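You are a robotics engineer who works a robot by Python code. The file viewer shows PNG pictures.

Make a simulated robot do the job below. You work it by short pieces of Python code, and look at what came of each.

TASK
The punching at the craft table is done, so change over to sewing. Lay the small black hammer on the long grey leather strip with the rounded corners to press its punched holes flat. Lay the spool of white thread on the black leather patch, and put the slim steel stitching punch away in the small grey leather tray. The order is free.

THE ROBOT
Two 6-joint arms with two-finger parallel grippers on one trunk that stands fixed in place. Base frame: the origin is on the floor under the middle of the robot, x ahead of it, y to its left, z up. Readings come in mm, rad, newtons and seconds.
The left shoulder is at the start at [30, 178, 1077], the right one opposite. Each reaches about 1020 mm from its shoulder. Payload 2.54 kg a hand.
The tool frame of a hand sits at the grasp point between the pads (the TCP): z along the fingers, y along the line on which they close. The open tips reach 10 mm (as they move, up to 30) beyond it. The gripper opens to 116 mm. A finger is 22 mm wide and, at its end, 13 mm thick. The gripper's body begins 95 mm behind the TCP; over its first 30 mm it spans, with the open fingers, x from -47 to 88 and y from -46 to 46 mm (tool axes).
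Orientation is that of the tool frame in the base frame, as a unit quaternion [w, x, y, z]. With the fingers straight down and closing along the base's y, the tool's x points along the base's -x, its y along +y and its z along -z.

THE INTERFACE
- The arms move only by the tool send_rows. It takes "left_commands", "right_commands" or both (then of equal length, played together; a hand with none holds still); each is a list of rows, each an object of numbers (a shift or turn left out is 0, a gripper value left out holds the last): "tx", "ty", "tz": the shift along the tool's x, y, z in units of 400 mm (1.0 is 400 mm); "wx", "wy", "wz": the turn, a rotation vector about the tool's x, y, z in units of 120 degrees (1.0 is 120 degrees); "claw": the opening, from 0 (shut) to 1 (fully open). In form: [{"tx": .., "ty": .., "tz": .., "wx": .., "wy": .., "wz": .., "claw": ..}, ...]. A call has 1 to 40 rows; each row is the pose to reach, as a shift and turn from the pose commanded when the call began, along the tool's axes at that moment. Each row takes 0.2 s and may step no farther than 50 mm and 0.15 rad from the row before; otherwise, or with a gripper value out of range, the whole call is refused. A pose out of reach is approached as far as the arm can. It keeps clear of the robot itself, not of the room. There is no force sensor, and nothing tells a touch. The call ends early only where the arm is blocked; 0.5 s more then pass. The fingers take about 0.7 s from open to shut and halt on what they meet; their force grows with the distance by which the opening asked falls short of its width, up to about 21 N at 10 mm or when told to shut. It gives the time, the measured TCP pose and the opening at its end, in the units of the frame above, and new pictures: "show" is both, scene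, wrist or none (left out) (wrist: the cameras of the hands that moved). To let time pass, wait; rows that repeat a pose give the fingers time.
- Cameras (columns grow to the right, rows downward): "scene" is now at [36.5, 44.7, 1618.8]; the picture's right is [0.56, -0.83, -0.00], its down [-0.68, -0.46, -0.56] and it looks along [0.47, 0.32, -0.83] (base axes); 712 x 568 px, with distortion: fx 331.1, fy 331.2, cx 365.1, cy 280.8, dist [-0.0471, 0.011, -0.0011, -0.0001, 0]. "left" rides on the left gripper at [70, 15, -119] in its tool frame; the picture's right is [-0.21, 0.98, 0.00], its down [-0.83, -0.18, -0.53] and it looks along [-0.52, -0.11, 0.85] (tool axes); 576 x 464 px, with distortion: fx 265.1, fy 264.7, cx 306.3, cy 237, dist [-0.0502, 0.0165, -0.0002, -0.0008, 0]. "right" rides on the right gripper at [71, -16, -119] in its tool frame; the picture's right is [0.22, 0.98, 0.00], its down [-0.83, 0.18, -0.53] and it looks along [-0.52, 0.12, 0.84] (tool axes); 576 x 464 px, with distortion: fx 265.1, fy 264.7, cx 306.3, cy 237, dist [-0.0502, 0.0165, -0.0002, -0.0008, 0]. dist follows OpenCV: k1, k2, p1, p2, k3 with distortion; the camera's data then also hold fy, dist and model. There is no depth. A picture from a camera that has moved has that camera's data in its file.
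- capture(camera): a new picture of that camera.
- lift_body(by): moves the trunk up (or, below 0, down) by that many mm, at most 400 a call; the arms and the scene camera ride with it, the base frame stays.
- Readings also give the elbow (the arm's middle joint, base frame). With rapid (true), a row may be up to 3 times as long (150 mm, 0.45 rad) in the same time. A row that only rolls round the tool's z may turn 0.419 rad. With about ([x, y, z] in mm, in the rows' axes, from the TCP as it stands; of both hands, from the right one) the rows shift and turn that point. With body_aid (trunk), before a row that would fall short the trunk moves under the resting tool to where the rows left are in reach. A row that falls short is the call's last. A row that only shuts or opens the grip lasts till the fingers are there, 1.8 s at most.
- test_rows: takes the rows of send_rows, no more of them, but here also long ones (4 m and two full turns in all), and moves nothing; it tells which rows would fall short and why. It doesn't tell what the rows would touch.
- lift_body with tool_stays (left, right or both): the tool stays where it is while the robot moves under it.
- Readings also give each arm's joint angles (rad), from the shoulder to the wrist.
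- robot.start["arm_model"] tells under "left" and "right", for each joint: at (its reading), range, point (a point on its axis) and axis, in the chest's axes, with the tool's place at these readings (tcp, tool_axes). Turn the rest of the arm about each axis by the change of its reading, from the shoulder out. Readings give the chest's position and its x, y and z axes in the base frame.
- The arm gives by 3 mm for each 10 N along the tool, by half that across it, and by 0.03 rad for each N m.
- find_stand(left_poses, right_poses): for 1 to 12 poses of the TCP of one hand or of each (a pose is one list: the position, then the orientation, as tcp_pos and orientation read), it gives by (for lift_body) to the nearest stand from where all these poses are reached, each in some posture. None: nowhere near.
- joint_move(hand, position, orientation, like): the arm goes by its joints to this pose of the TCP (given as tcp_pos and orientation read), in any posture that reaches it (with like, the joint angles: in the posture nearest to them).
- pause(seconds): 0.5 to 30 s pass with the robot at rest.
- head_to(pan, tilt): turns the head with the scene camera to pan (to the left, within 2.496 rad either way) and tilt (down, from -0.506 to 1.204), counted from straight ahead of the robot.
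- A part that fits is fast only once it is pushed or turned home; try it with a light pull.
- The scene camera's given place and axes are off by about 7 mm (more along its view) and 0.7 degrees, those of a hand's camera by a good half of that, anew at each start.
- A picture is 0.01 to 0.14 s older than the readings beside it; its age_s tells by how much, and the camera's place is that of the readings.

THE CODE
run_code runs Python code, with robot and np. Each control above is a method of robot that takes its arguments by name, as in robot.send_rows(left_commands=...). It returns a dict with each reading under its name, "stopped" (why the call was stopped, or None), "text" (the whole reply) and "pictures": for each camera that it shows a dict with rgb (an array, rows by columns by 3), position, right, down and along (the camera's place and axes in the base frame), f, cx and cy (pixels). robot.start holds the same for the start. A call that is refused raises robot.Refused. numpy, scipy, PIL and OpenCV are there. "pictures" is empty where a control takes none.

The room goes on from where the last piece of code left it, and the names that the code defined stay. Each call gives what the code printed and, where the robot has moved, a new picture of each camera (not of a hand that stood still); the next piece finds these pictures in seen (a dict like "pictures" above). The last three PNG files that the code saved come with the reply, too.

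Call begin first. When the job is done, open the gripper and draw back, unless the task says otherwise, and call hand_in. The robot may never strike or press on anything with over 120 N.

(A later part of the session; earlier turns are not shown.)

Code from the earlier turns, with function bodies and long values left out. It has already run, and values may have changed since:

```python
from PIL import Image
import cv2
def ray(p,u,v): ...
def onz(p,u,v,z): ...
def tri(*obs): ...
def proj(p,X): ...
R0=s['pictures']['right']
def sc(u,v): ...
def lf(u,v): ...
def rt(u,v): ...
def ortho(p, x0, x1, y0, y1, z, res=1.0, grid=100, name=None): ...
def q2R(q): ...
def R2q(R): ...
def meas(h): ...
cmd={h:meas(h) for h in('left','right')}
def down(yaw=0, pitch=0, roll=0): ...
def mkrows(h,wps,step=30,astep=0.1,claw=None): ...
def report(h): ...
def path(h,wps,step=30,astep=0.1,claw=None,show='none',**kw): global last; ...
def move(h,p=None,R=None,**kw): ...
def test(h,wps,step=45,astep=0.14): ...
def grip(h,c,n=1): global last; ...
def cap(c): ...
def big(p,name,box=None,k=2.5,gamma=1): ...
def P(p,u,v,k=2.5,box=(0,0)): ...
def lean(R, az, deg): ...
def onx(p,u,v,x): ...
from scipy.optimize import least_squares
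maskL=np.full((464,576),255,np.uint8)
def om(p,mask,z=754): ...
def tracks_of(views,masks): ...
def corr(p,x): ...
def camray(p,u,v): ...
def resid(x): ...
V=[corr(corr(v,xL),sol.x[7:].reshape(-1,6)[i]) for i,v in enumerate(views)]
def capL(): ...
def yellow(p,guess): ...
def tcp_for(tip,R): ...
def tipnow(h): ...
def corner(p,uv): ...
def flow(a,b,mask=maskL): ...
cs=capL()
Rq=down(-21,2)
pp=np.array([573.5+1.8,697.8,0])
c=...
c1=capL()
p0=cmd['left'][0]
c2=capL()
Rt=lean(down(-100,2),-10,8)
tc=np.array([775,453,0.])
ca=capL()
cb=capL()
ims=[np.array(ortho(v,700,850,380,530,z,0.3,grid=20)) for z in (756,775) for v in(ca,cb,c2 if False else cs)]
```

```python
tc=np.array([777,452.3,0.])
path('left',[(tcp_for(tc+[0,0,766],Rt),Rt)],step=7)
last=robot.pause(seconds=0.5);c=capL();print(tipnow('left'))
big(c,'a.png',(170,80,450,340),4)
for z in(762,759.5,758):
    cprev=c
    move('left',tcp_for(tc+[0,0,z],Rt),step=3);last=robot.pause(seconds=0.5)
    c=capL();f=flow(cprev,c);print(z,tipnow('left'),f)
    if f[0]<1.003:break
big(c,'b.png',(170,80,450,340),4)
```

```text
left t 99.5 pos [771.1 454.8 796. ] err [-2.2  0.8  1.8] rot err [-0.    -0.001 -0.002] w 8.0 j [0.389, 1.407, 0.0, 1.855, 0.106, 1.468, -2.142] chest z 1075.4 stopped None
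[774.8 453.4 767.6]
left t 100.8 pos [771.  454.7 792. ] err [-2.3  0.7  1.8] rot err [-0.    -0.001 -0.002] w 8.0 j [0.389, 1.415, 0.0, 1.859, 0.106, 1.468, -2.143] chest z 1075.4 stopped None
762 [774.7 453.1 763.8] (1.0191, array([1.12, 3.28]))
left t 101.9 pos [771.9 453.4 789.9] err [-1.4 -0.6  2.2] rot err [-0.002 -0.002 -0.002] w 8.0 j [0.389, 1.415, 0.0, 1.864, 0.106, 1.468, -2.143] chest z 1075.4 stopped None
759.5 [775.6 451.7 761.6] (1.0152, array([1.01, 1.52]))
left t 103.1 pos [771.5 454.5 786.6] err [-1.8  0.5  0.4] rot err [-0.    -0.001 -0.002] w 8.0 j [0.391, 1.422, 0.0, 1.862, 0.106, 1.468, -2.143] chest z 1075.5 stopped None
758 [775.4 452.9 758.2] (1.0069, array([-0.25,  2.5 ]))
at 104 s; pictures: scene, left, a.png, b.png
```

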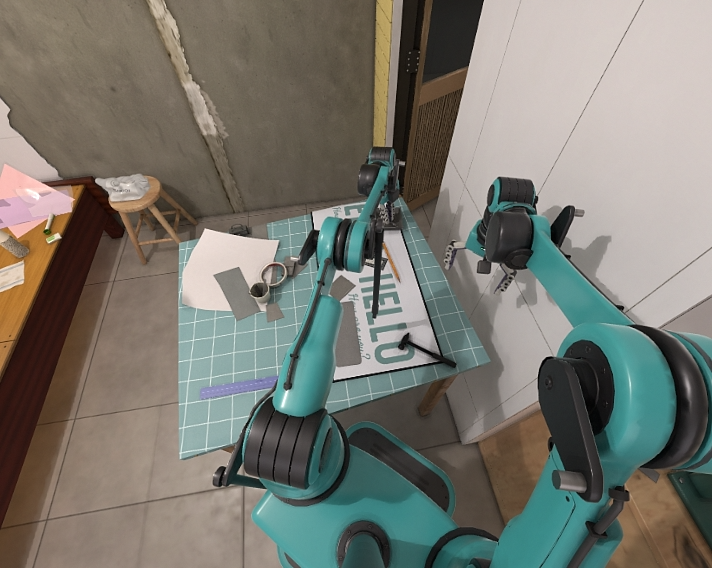

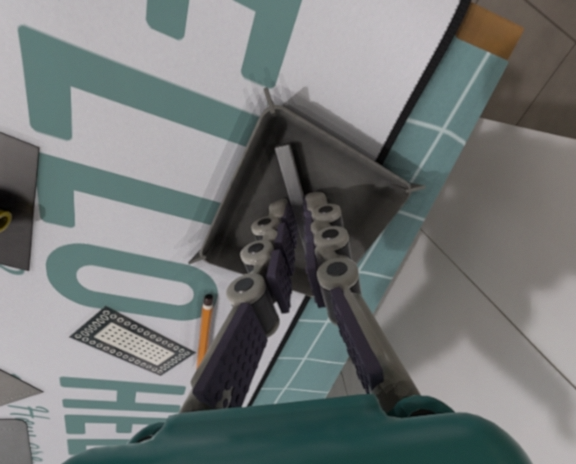

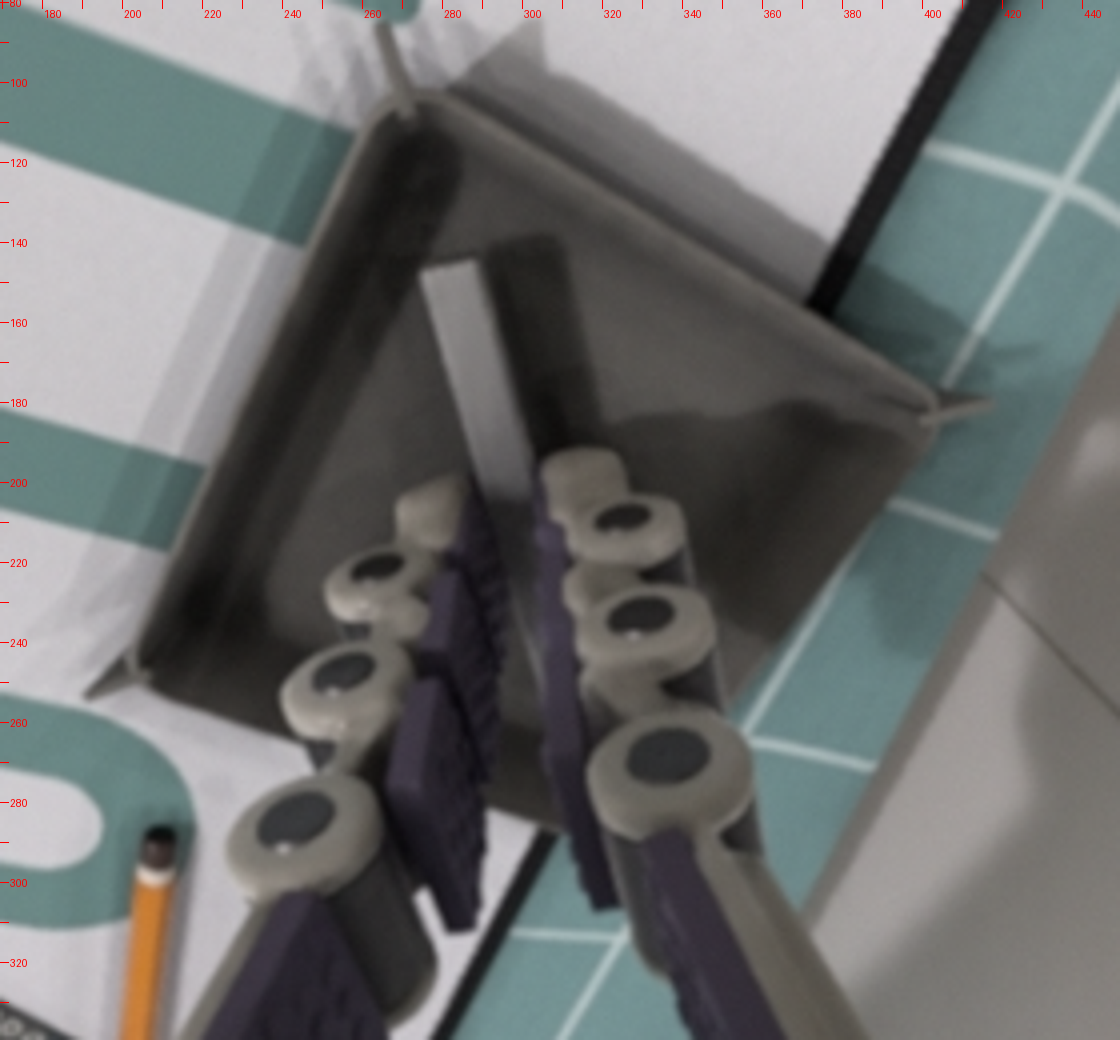

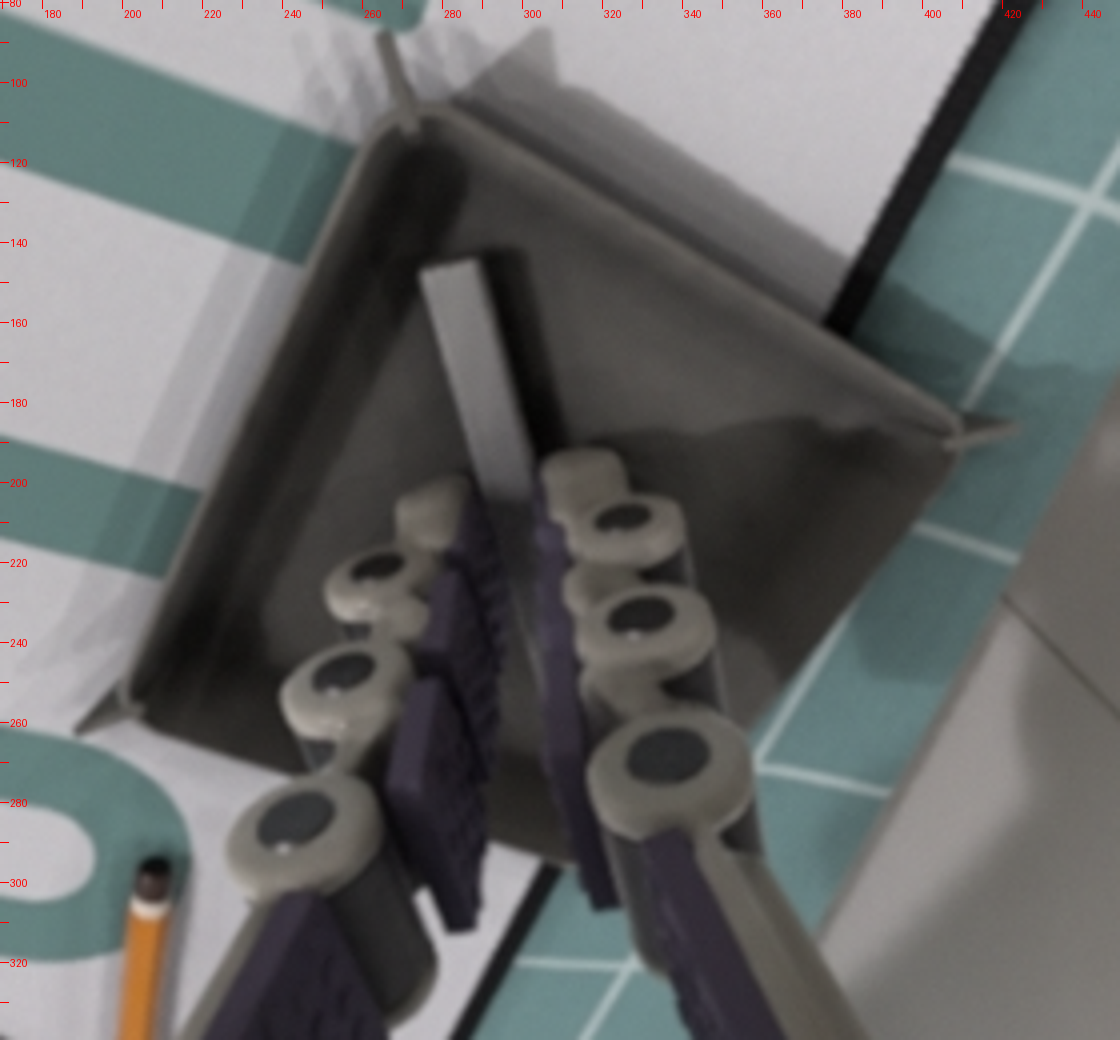

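```python
for z in(756.5,755.2):
    cprev=c
    move('left',tcp_for(tc+[0,0,z],Rt),step=3);last=robot.pause(seconds=0.5)
    c=capL();f=flow(cprev,c);print(z,tipnow('left'),f)
    if f[0]<1.003:break
big(c,'b.png',(170,80,450,340),4)
```

```text
left t 104.4 pos [771.3 455.2 786.3] err [-2.   1.2  1.6] rot err [-0.    -0.001 -0.002] w 8.0 j [0.389, 1.431, 0.0, 1.859, 0.106, 1.468, -2.142] chest z 1075.5 stopped None
756.5 [774.8 453.6 757.6] (1.0107, array([-0.8 ,  0.74]))
left t 105.6 pos [771.6 453.6 786.2] err [-1.7 -0.4  2.8] rot err [-0.    -0.001 -0.002] w 8.0 j [0.389, 1.428, 0.0, 1.864, 0.106, 1.468, -2.142] chest z 1075.5 stopped None
755.2 [775.3 451.9 758. ] (1.0007, array([ 1.21, -0.91]))
at 106 s; pictures: scene, b.png
```

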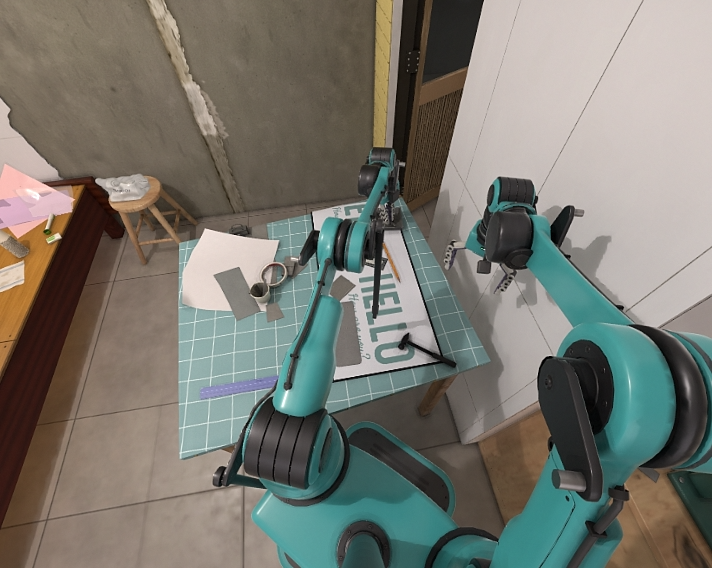

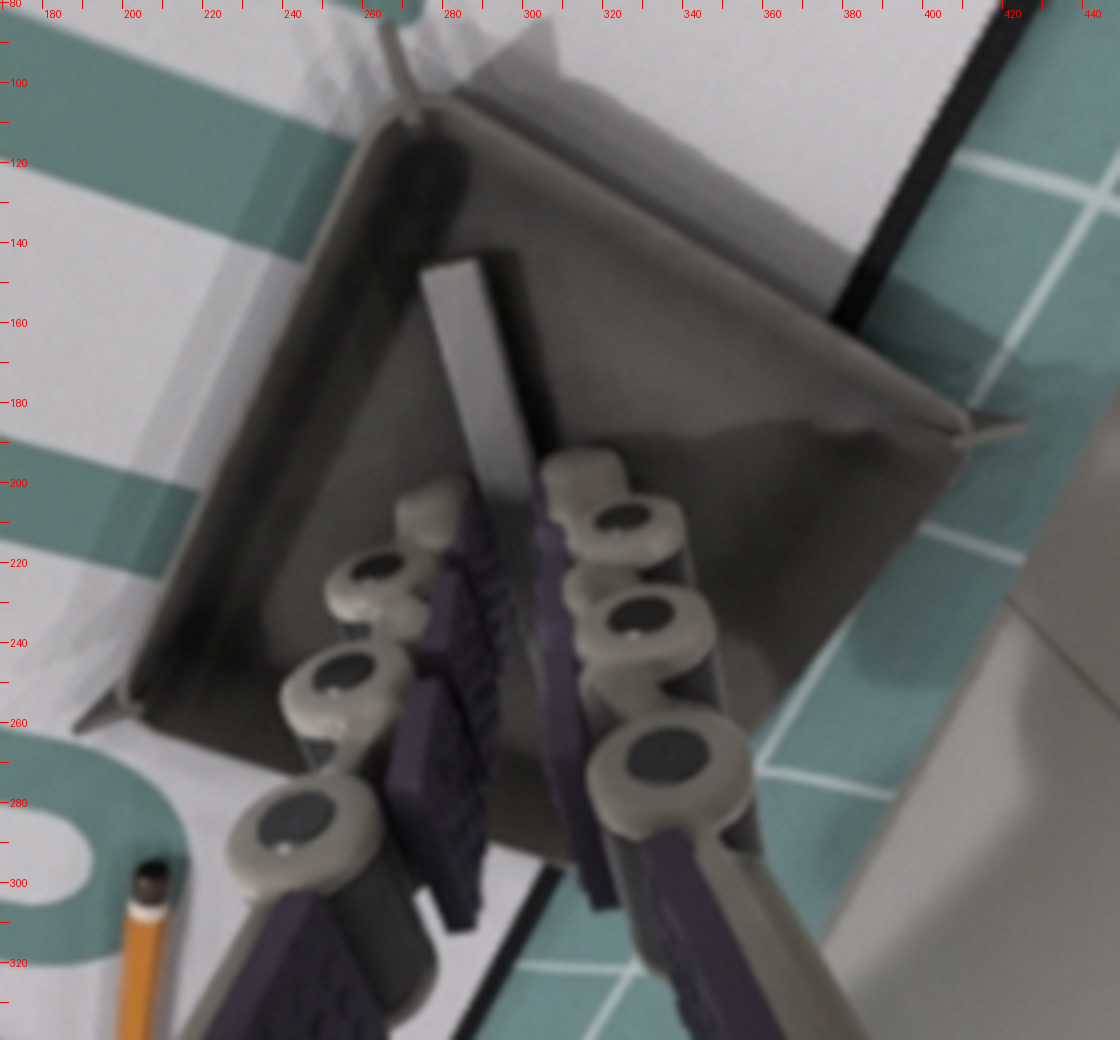

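```python
move('left',tcp_for(tc+[0,0,757.5],Rt))
last=robot.send_rows(left_commands=[{'claw':w/116} for w in(5,9,13,16)]);report('left')
robot.pause(seconds=0.5);c=capL();big(c,'a.png',(170,80,450,340),4)
path('left',[(tcp_for(tc+[-1.5,0,770],Rt),Rt)],step=4)
path('left',[(tcp_for(tc+[-15,0,840],Rt),Rt)],step=20)
grip('left',0.7)
robot.pause(seconds=0.5);c=capL();big(c,'b.png',(190,80,410,280),5)
```

```text
left t 107.2 pos [771.9 454.  786.6] err [-1.4  0.   0.9] rot err [ 0.001 -0.003 -0.003] w 8.0 j [0.389, 1.428, 0.0, 1.861, 0.106, 1.468, -2.143] chest z 1075.4 stopped None
left t 108.2 pos [770.6 455.5 787.7] err [-2.7  1.5  2. ] rot err [ 0.001 -0.003  0.   ] w 16.2 j [0.389, 1.429, 0.0, 1.857, 0.106, 1.47, -2.143] chest z 1075.5 stopped None
left t 110.0 pos [769.8 455.3 799.6] err [-2.   1.3  1.4] rot err [ 0.003 -0.004  0.   ] w 16.4 j [0.391, 1.396, 0.0, 1.854, 0.108, 1.471, -2.143] chest z 1075.5 stopped None
left t 111.3 pos [755.7 453.8 869.7] err [-2.6 -0.2  1.5] rot err [ 0.003 -0.004  0.   ] w 16.4 j [0.398, 1.223, 0.0, 1.82, 0.108, 1.471, -2.15] chest z 1075.4 stopped None
left t 112.2 pos [756.7 454.  871.8] err [-1.6  0.   3.6] rot err [-0.003 -0.004  0.   ] w 80.9 j [0.398, 1.216, 0.0, 1.826, 0.108, 1.468, -2.15] chest z 1075.5 stopped None
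at 113 s; pictures: scene, left, a.png, b.png
```

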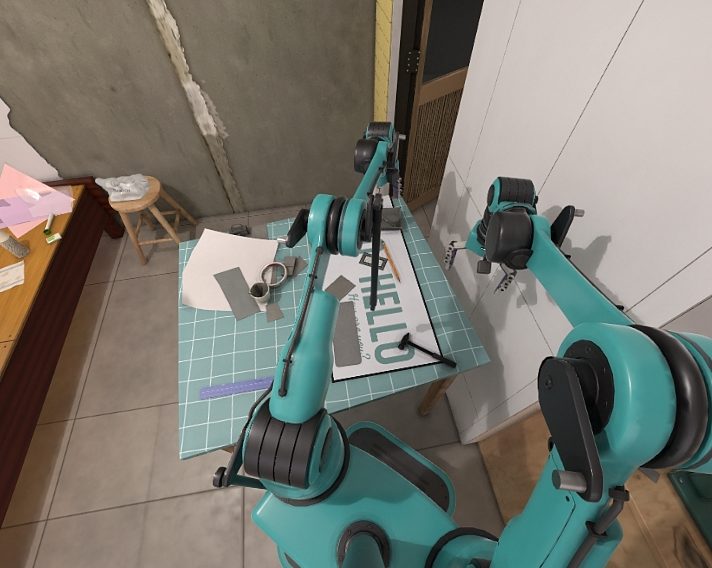

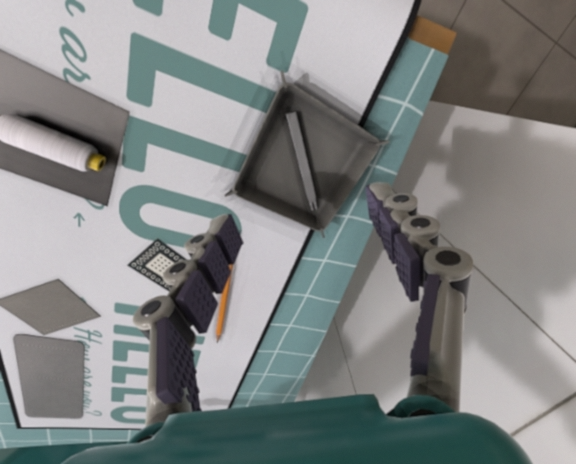

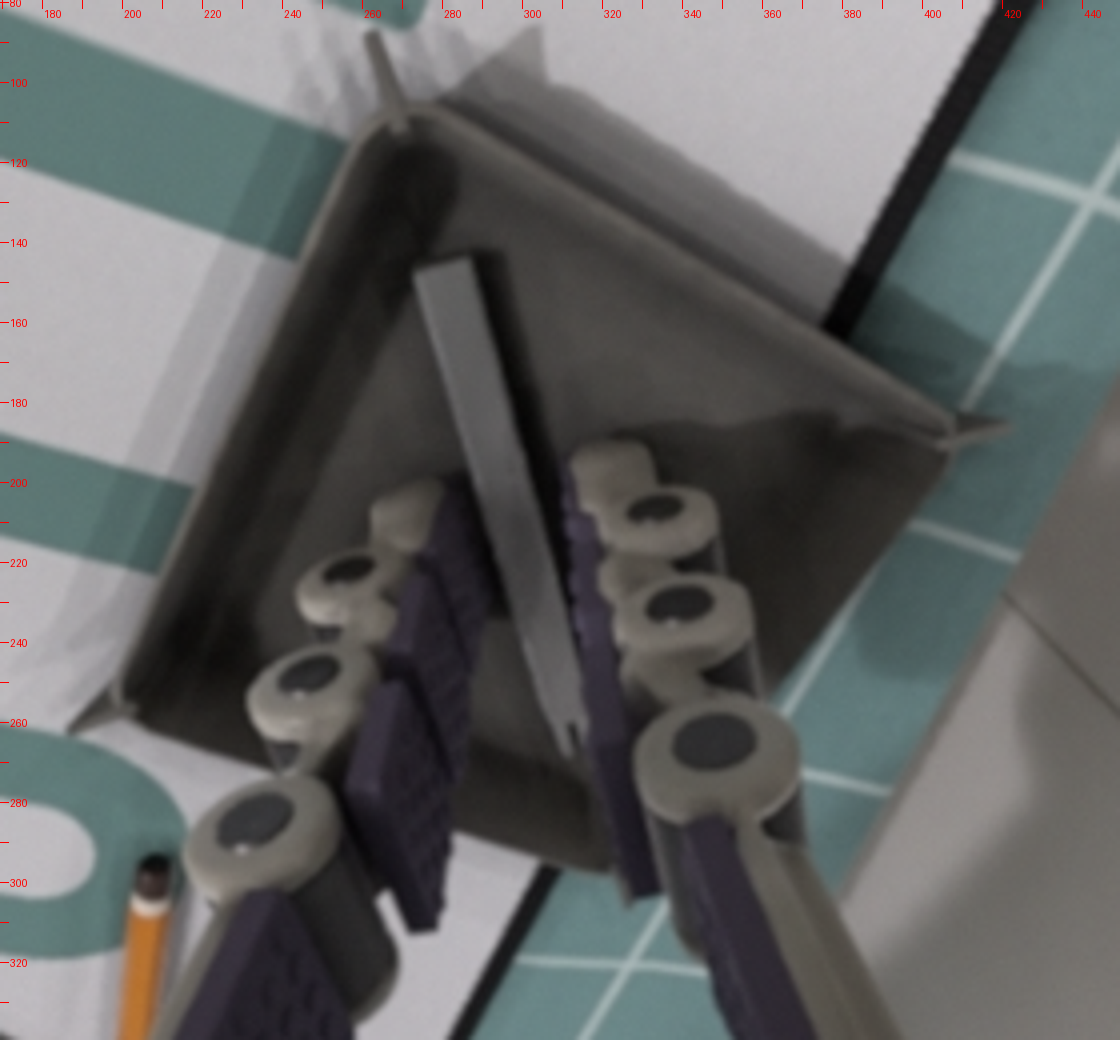

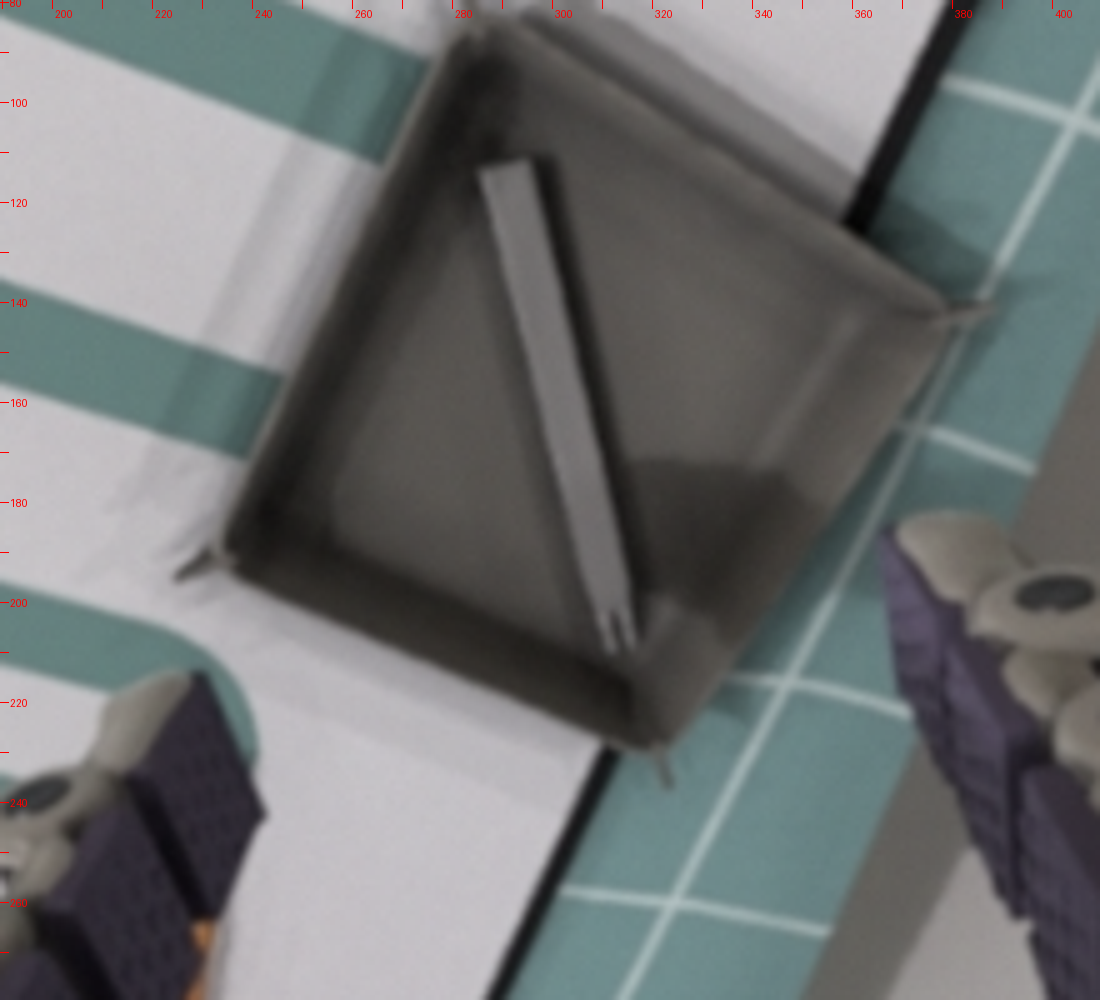

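```python
path('left',[((600,430,930),down(-70)),((400,330,900),down(-50))],claw=1.0,step=40)
robot.pause(seconds=0.5);h1=capL();big(h1,'a.png')
path('left',[((400,230,890),down(-80))])
robot.pause(seconds=0.5);h2=capL();big(h2,'b.png')
ims=[np.array(ortho(h1,220,480,190,450,753,0.35,grid=20)),np.array(ortho(h2,220,480,-10,250,762,0.35,grid=20))]
Image.fromarray(np.hstack(ims)).save('c.png')
```

```text
left t 115.8 pos [399.2 329.  901.4] err [-0.8 -1.   1.4] rot err [-0.005  0.003 -0.002] w 115.8 j [0.386, 0.302, 0.0, 2.522, -0.003, 1.564, -1.258] chest z 1074.7 stopped None
left t 118.0 pos [398.4 228.9 891.7] err [-1.6 -1.1  1.7] rot err [-0.002  0.004 -0.004] w 115.8 j [0.134, 0.279, 0.0, 2.588, -0.005, 1.567, -1.527] chest z 1074.7 stopped None
at 119 s; pictures: scene, left, a.png, b.png, c.png
```

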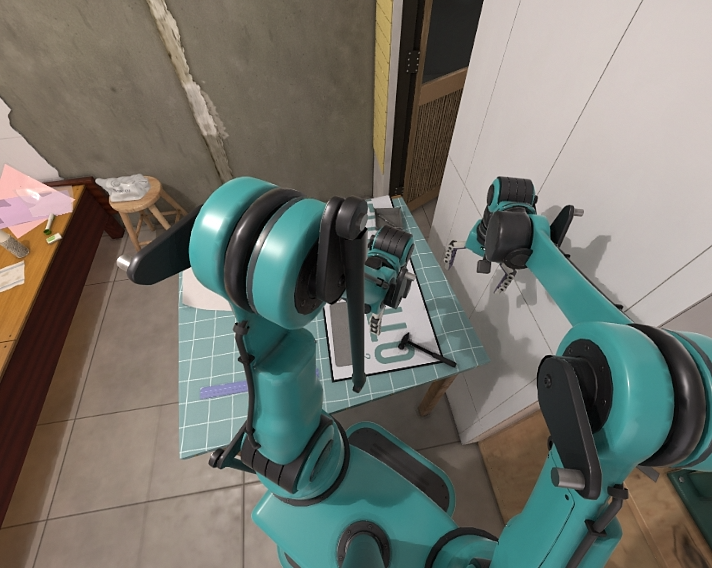

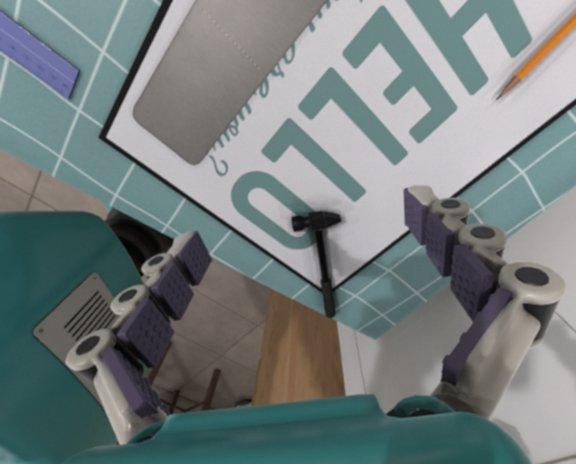

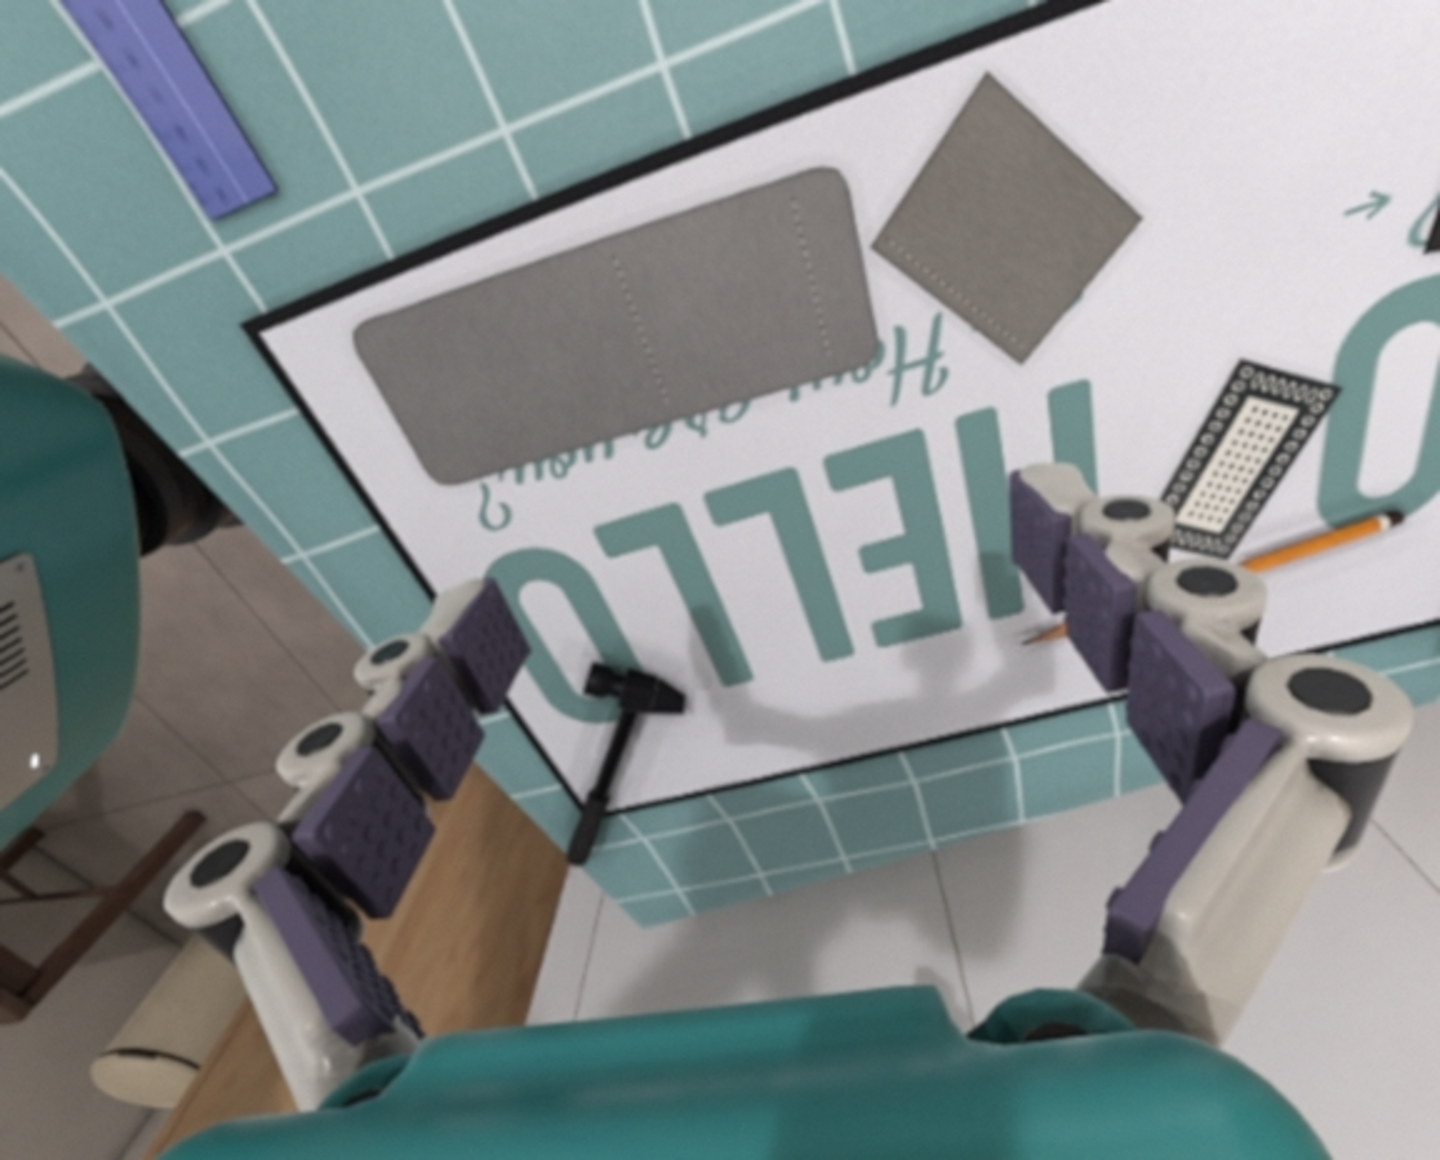

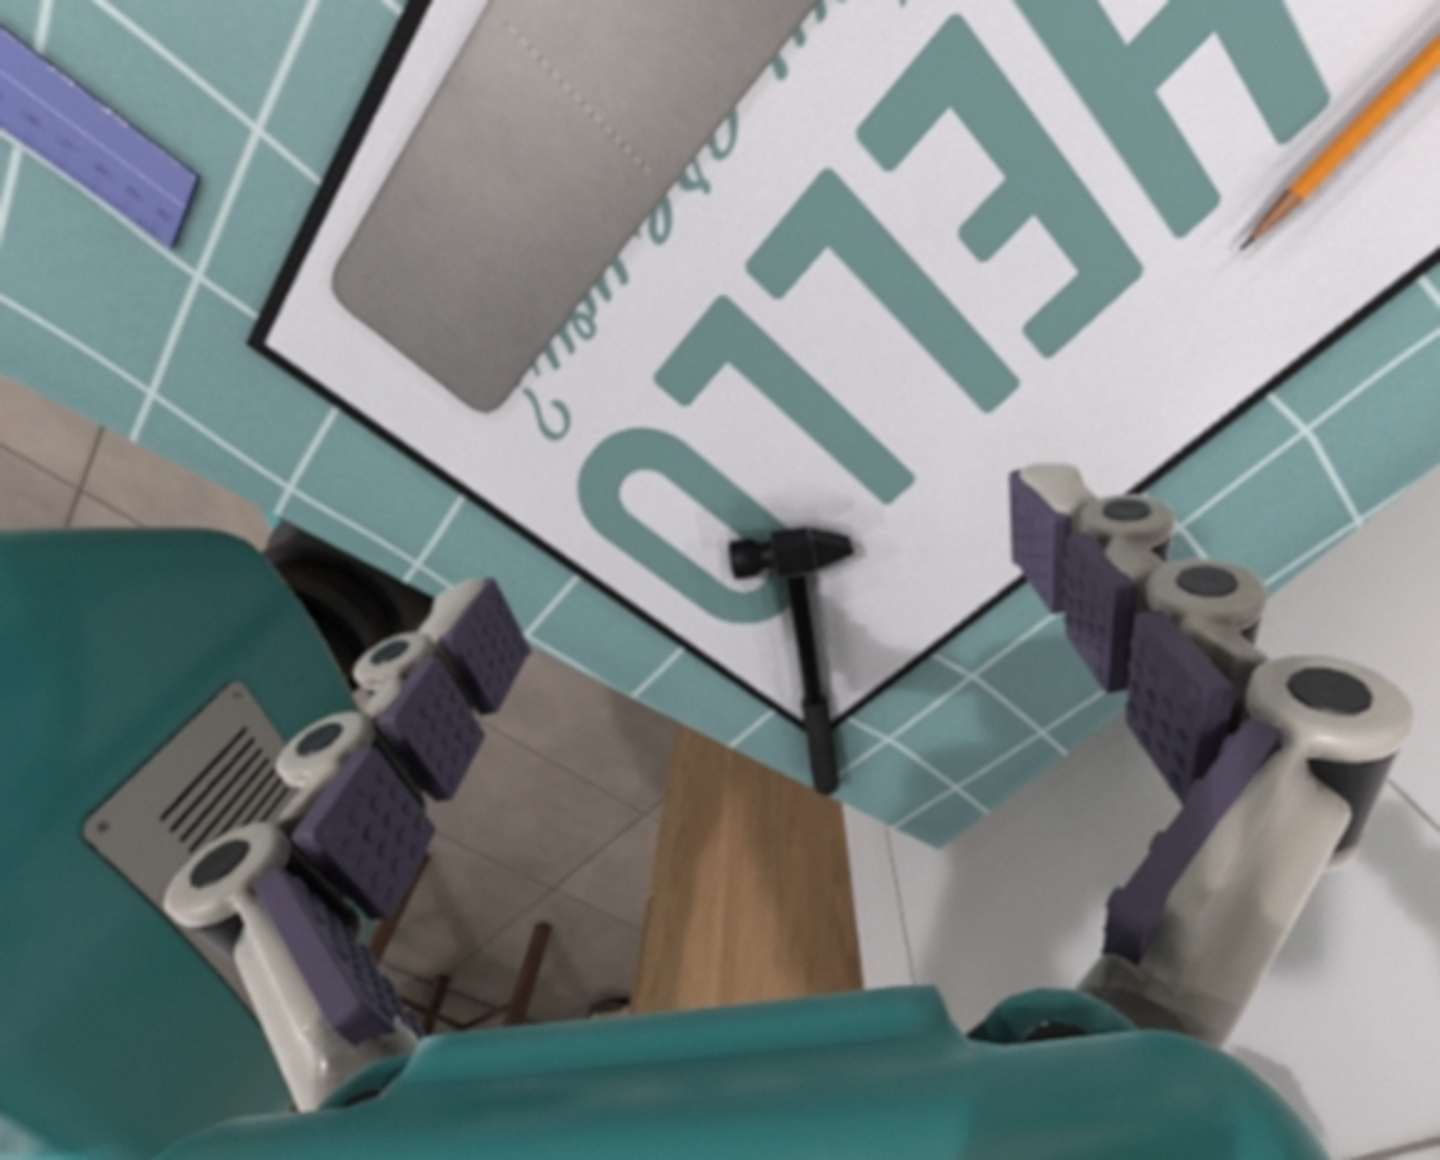

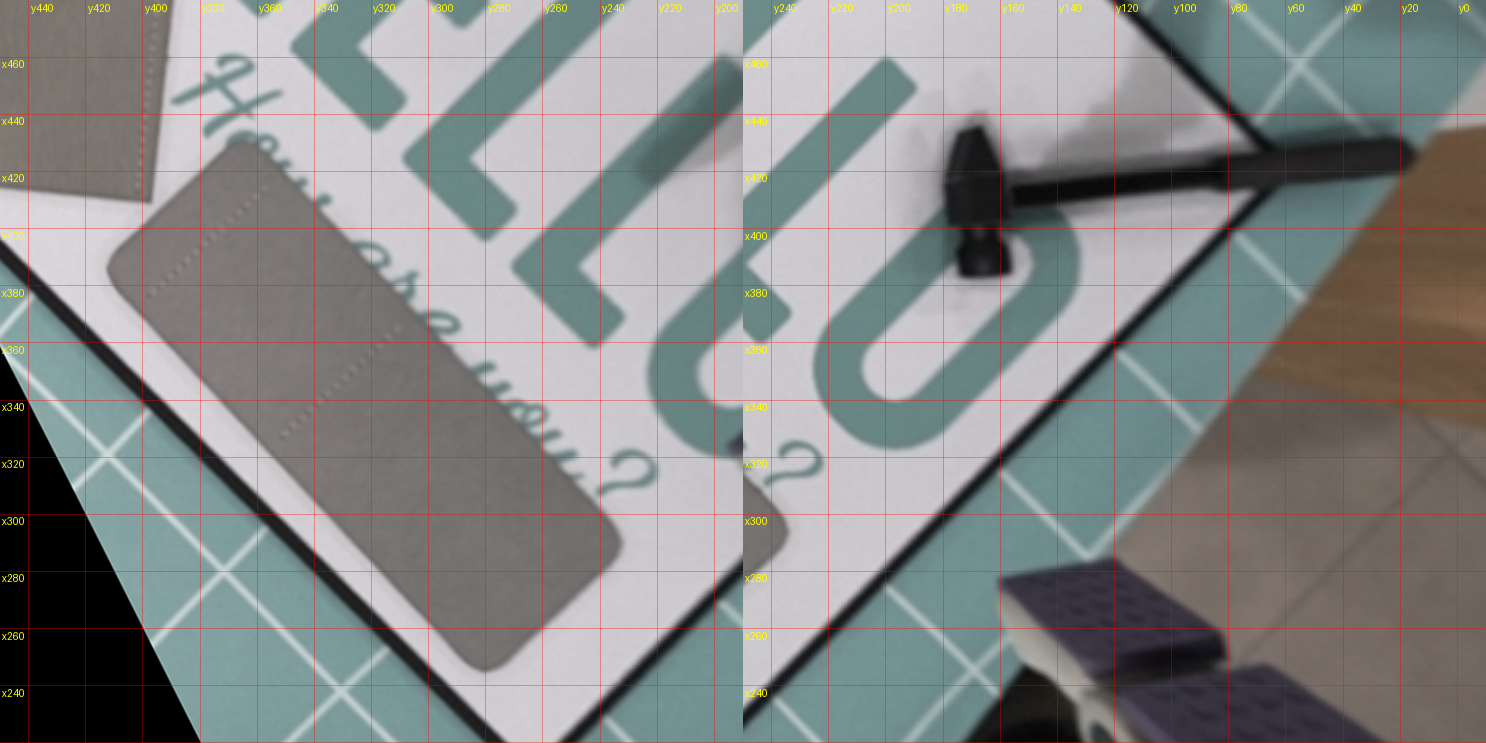

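```python
path('left',[((380,330,1000),down(-30)),((230,560,1020),down(0)),((50,620,1020),down(20))],step=45,astep=0.14)
last=robot.pause(seconds=0.5)
cmd['right']=meas('right')
rviews=[R0]
for p,R in [((480,250,960),down(20)),((430,280,900),down(70)),((420,200,880),down(120)),((415,110,880),down(94.5))]:
    move('right',p,R,step=35);robot.pause(seconds=0.5);rviews.append(cap('right'))
ims=[v['rgb'] for v in rviews[1:]]
Image.fromarray(np.vstack([np.hstack(ims[:2]),np.hstack(ims[2:])])).save('a.png')
```

```text
left t 123.0 pos [  51.1  618.  1024.3] err [ 1.1 -2.   4.3] rot err [-0.002 -0.    -0.001] w 115.8 j [1.531, 0.148, 0.0, 2.072, 0.0, 1.567, -1.182] chest z 1074.5 stopped None
right t 126.1 pos [479.7 248.9 961.9] err [-0.3 -1.1  1.9] rot err [-0.004 -0.003  0.001] w 115.9 j [-0.757, 0.681, 0.0, 2.021, 0.003, 1.566, 0.408] chest z 1075.4 stopped None
right t 129.2 pos [431.9 279.3 901.9] err [ 1.9 -0.7  1.9] rot err [-0.    -0.003 -0.001] w 115.9 j [-0.848, 0.74, 0.0, 2.187, 0.002, 1.567, -0.372] chest z 1075.4 stopped None
right t 132.1 pos [421.1 199.3 881.4] err [ 1.1 -0.7  1.4] rot err [ 0.004 -0.005  0.002] w 115.9 j [-0.764, 0.635, 0.0, 2.367, 0.003, 1.562, -1.328] chest z 1075.4 stopped None
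right t 134.2 pos [416.8 110.4 882.6] err [1.8 0.4 2.6] rot err [ 0.009 -0.002  0.004] w 115.9 j [-0.641, 0.517, 0.0, 2.47, -0.002, 1.56, -1.005] chest z 1075.4 stopped None
at 135 s; pictures: scene, right, left, a.png
```

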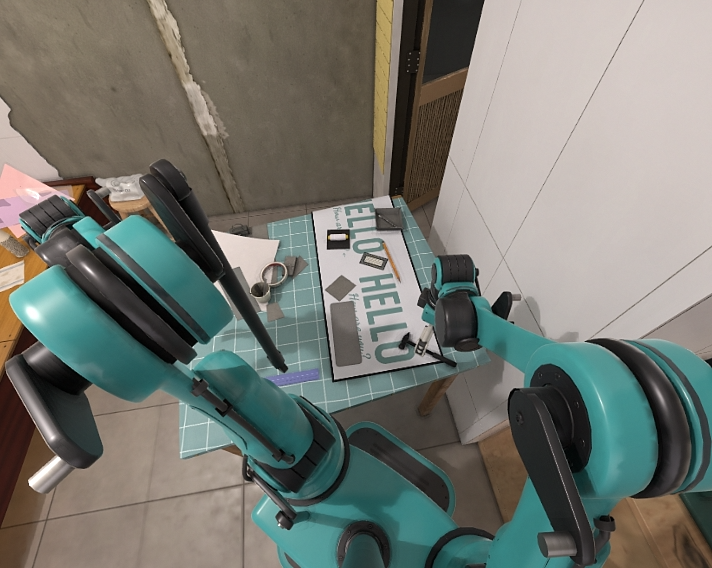

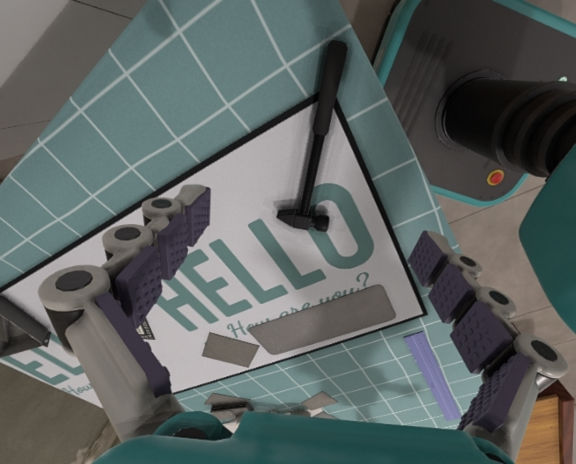

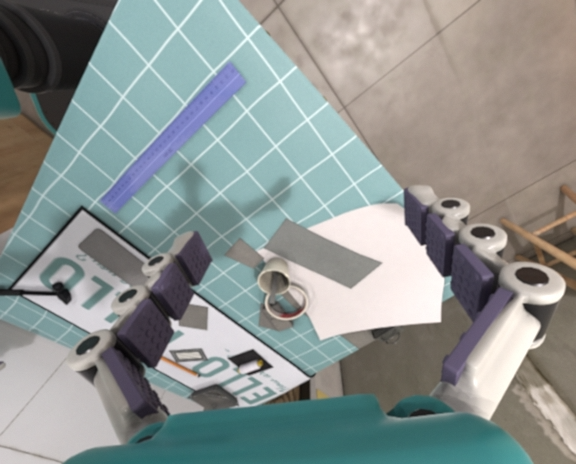

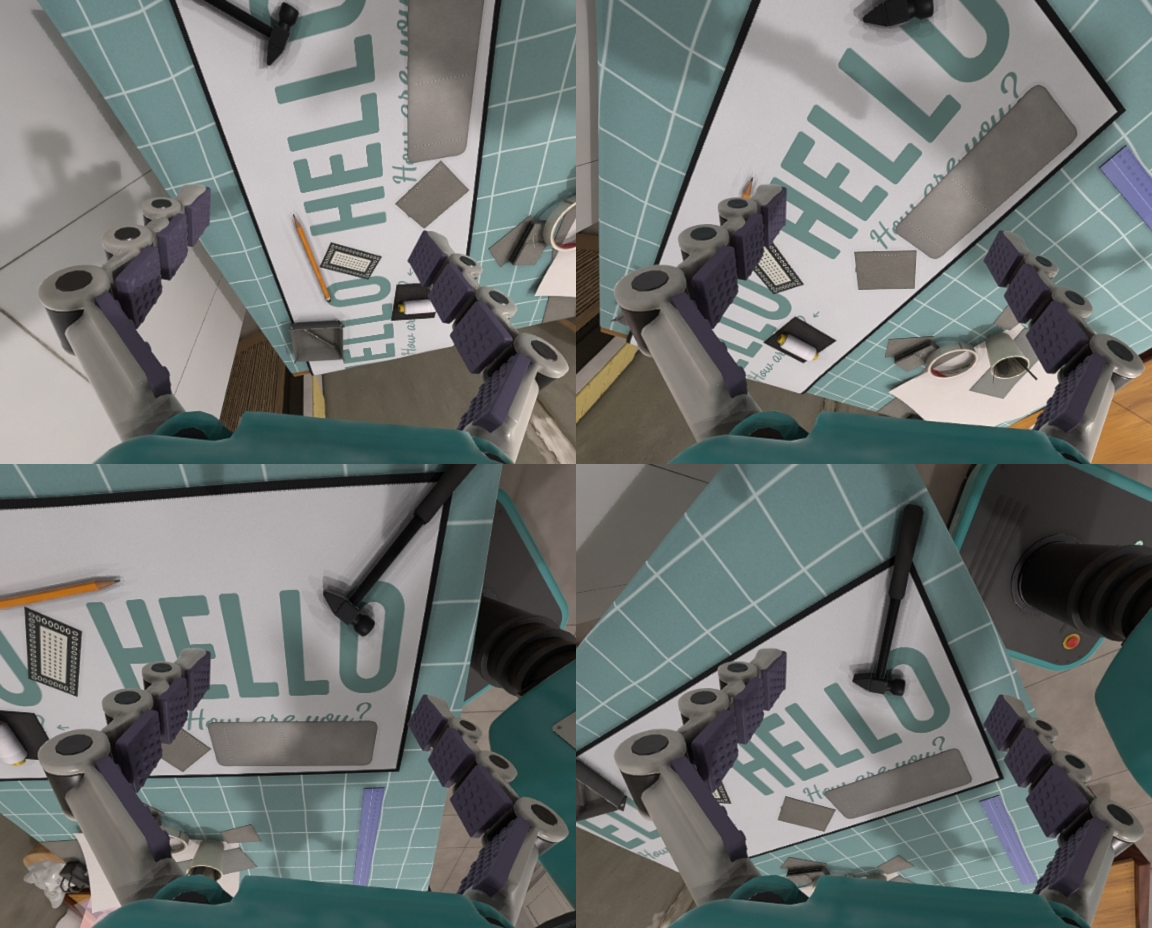

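```python
maskR=np.full((464,576),255,np.uint8)
cv2.fillPoly(maskR,[np.array([(30,464),(30,265),(140,185),(215,175),(220,235),(170,330),(190,400),(450,415),(440,340),(398,262),(420,220),(485,250),(576,340),(576,464)])],0)
av=rviews+[h1,h2,V[0],V[8],V[9],V[10]];nR=len(rviews)
T=tracks_of(av,[maskR]*nR+[maskL]*6)
print(len(T),np.bincount([o[0] for t in T for o in t]))
TI=np.array([k for k,t in enumerate(T) for o in t]);VI=np.array([o[0] for t in T for o in t]);D=np.array([camray(av[o[0]],o[1],o[2]) for t in T for o in t])
def resid2(x):
    pv=x[6:].reshape(-1,6)
    cs=[corr(corr(v,x[:6]) if i<nR else v,pv[i]) for i,v in enumerate(av)]
    O=np.array([c['position'] for c in cs])[VI];M=np.array([np.stack([c['right'],c['down'],c['along']],1) for c in cs])[VI]
    d=np.einsum('nij,nj->ni',M,D);Pp=O+d*((751.3-O[:,2])/d[:,2])[:,None]
    mean=np.stack([np.bincount(TI,Pp[:,k])/np.bincount(TI) for k in(0,1)],1)
    r=(Pp[:,:2]-mean[TI]).ravel()/0.5
    r=np.sign(r)*np.sqrt(2*(np.sqrt(1+r*r)-1))
    return np.concatenate([r,x[:3]/3,x[3:6]/0.006,(pv[:,:3]/1.0).ravel(),(pv[:,3:]/0.002).ravel()])
sol2=least_squares(resid2,np.zeros(6+6*len(av)),x_scale='jac');xR=sol2.x[:6]
print(xR.round(4),sol2.cost,len(VI));print(sol2.x[6:].reshape(-1,6).round(3))
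RV=[corr(corr(v,xR),sol2.x[6:].reshape(-1,6)[i]) for i,v in enumerate(rviews)]
def capR(): return corr(cap('right'),xR)
p,R=meas('right');c=rviews[-1];cr=dict(c);cr['position']=np.array([71,-16,-119.])
for k in('right','down','along'):cr[k]=R.inv().apply(c[k])
cr=corr(cr,xR);print(onx(*P(cr,526,468),11),onx(*P(cr,1058,577),11))
ims=[]
for v in(RV[4],RV[3],h2):
    q=dict(v);q['rgb']=(255*(v['rgb']/255.)**0.55).astype(np.uint8)
    ims.append(np.array(ortho(q,370,460,0,200,760,0.2,grid=10)))
Image.fromarray(np.vstack(ims)).save('a.png')
```

```text
70 [39 58 41 33 24 45 33 54 49 34 25]
[-5.1431e+00 -2.8489e+00  3.7800e+00 -6.0000e-04  2.1000e-03 -2.1000e-03] 314.79128129050576 435
[[ 0.52   0.057 -0.309  0.001 -0.001  0.001]
 [ 0.349 -0.296 -0.261  0.001 -0.     0.001]
 [-0.447 -0.092  0.27   0.    -0.    -0.001]
 [-0.193 -0.603  0.513 -0.     0.002 -0.   ]
 [-0.8    0.615  0.205 -0.001  0.    -0.001]
 [ 0.584  0.456  0.854 -0.     0.    -0.001]
 [ 0.91  -0.069  0.822  0.    -0.001  0.002]
 [-0.292 -0.282 -0.837  0.001 -0.     0.001]
 [-0.297 -0.296 -0.544  0.    -0.001 -0.   ]
 [ 0.029 -0.259 -0.71   0.001  0.     0.   ]
 [ 0.502 -0.096 -0.327  0.     0.     0.001]]
[ 11.  -58.   12.7] [11.  59.  11.8]
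at 135 s; pictures: a.png
```

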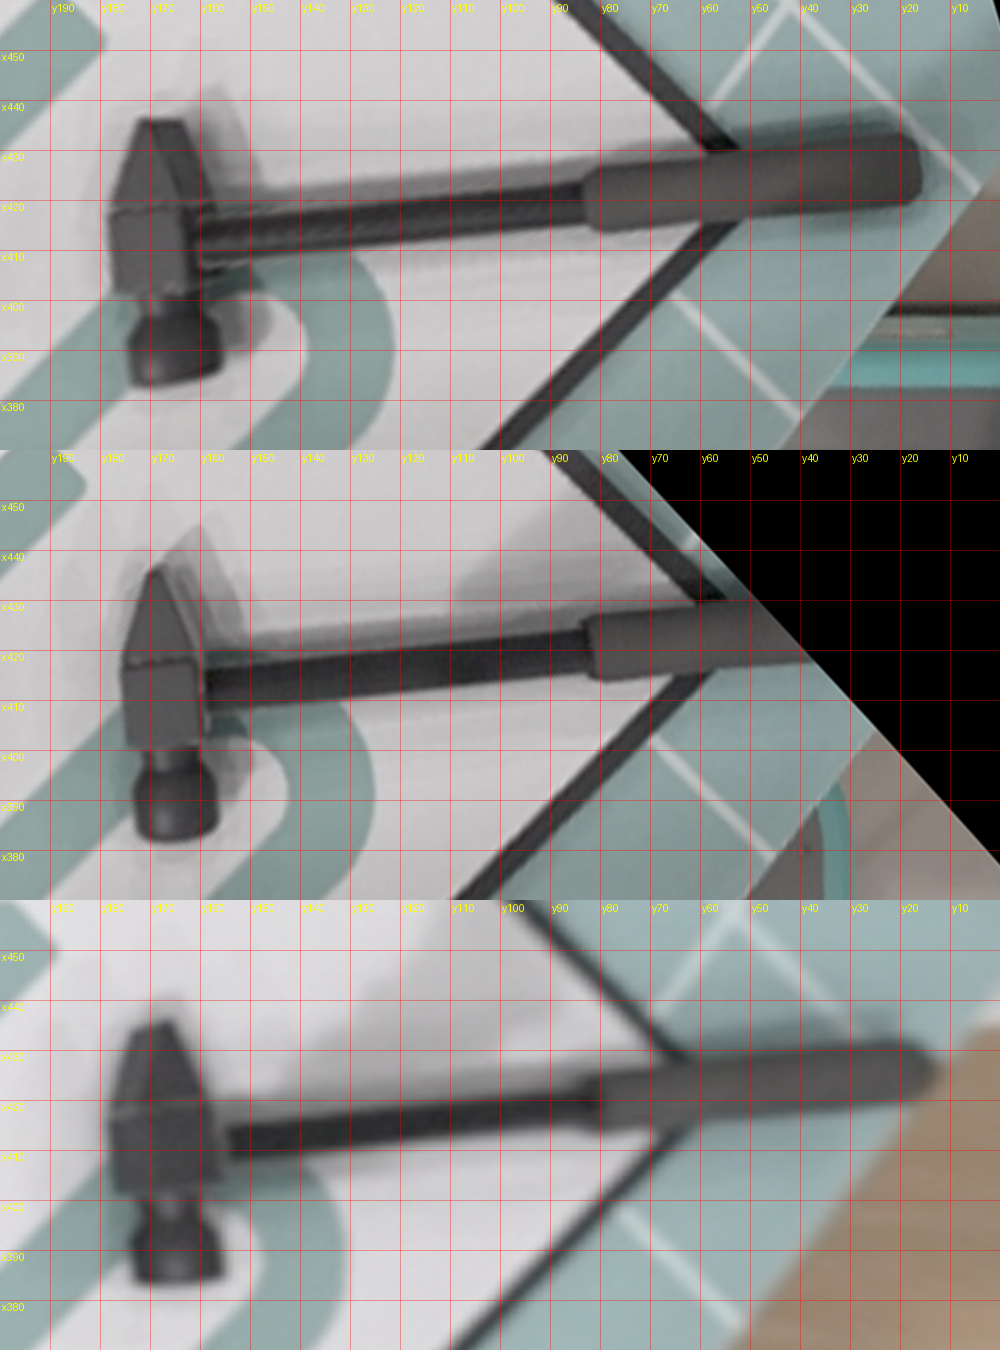

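```python
Rh=down(95.1)
hp=np.array([415.8-1.0,128,0])
path('right',[(tcp_for(hp+[0,0,790],Rh),Rh)],step=20,claw=32/116)
last=robot.pause(seconds=0.5);c=capR();print(tipnow('right'));big(c,'a.png',(210,40,420,320),4,gamma=0.6)
path('right',[(tcp_for(hp+[0,0,760],Rh),Rh)],step=8)
last=robot.pause(seconds=0.5);c=capR();print(tipnow('right'))
for z in(756.5,755):
    cprev=c
    move('right',tcp_for(hp+[0,0,z],Rh),step=3);last=robot.pause(seconds=0.5)
    c=capR();f=flow(cprev,c,maskR);print(z,tipnow('right'),f)
    if f[0]<1.003:break
big(c,'b.png',(210,40,420,320),4,gamma=0.6)
```

```text
right t 136.0 pos [417.  128.2 820.7] err [2.2 0.2 2.2] rot err [0.007 0.002 0.008] w 31.9 j [-0.672, 0.689, 0.0, 2.615, -0.003, 1.564, -0.984] chest z 1075.4 stopped None
[417.2 128.2 792.1]
right t 137.7 pos [416.1 127.1 788.9] err [ 1.3 -0.9  0.4] rot err [0.007 0.002 0.008] w 31.9 j [-0.67, 0.77, 0.0, 2.691, -0.003, 1.564, -0.984] chest z 1075.4 stopped None
[416.6 126.9 760.5]
right t 139.3 pos [415.7 126.4 786.8] err [ 0.9 -1.6  1.8] rot err [0.007 0.002 0.008] w 31.9 j [-0.67, 0.778, 0.0, 2.7, -0.003, 1.564, -0.984] chest z 1075.4 stopped None
756.5 [415.7 126.4 758.2] (1.0174, array([-1.79,  1.71]))
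right t 140.8 pos [415.1 128.9 785.6] err [0.3 0.9 2.1] rot err [0.007 0.002 0.008] w 31.9 j [-0.674, 0.784, 0.0, 2.7, -0.003, 1.564, -0.981] chest z 1075.4 stopped None
755 [415.2 128.6 756.6] (1.0137, array([ 0.52, -0.95]))
at 141 s; pictures: scene, right, a.png, b.png
```

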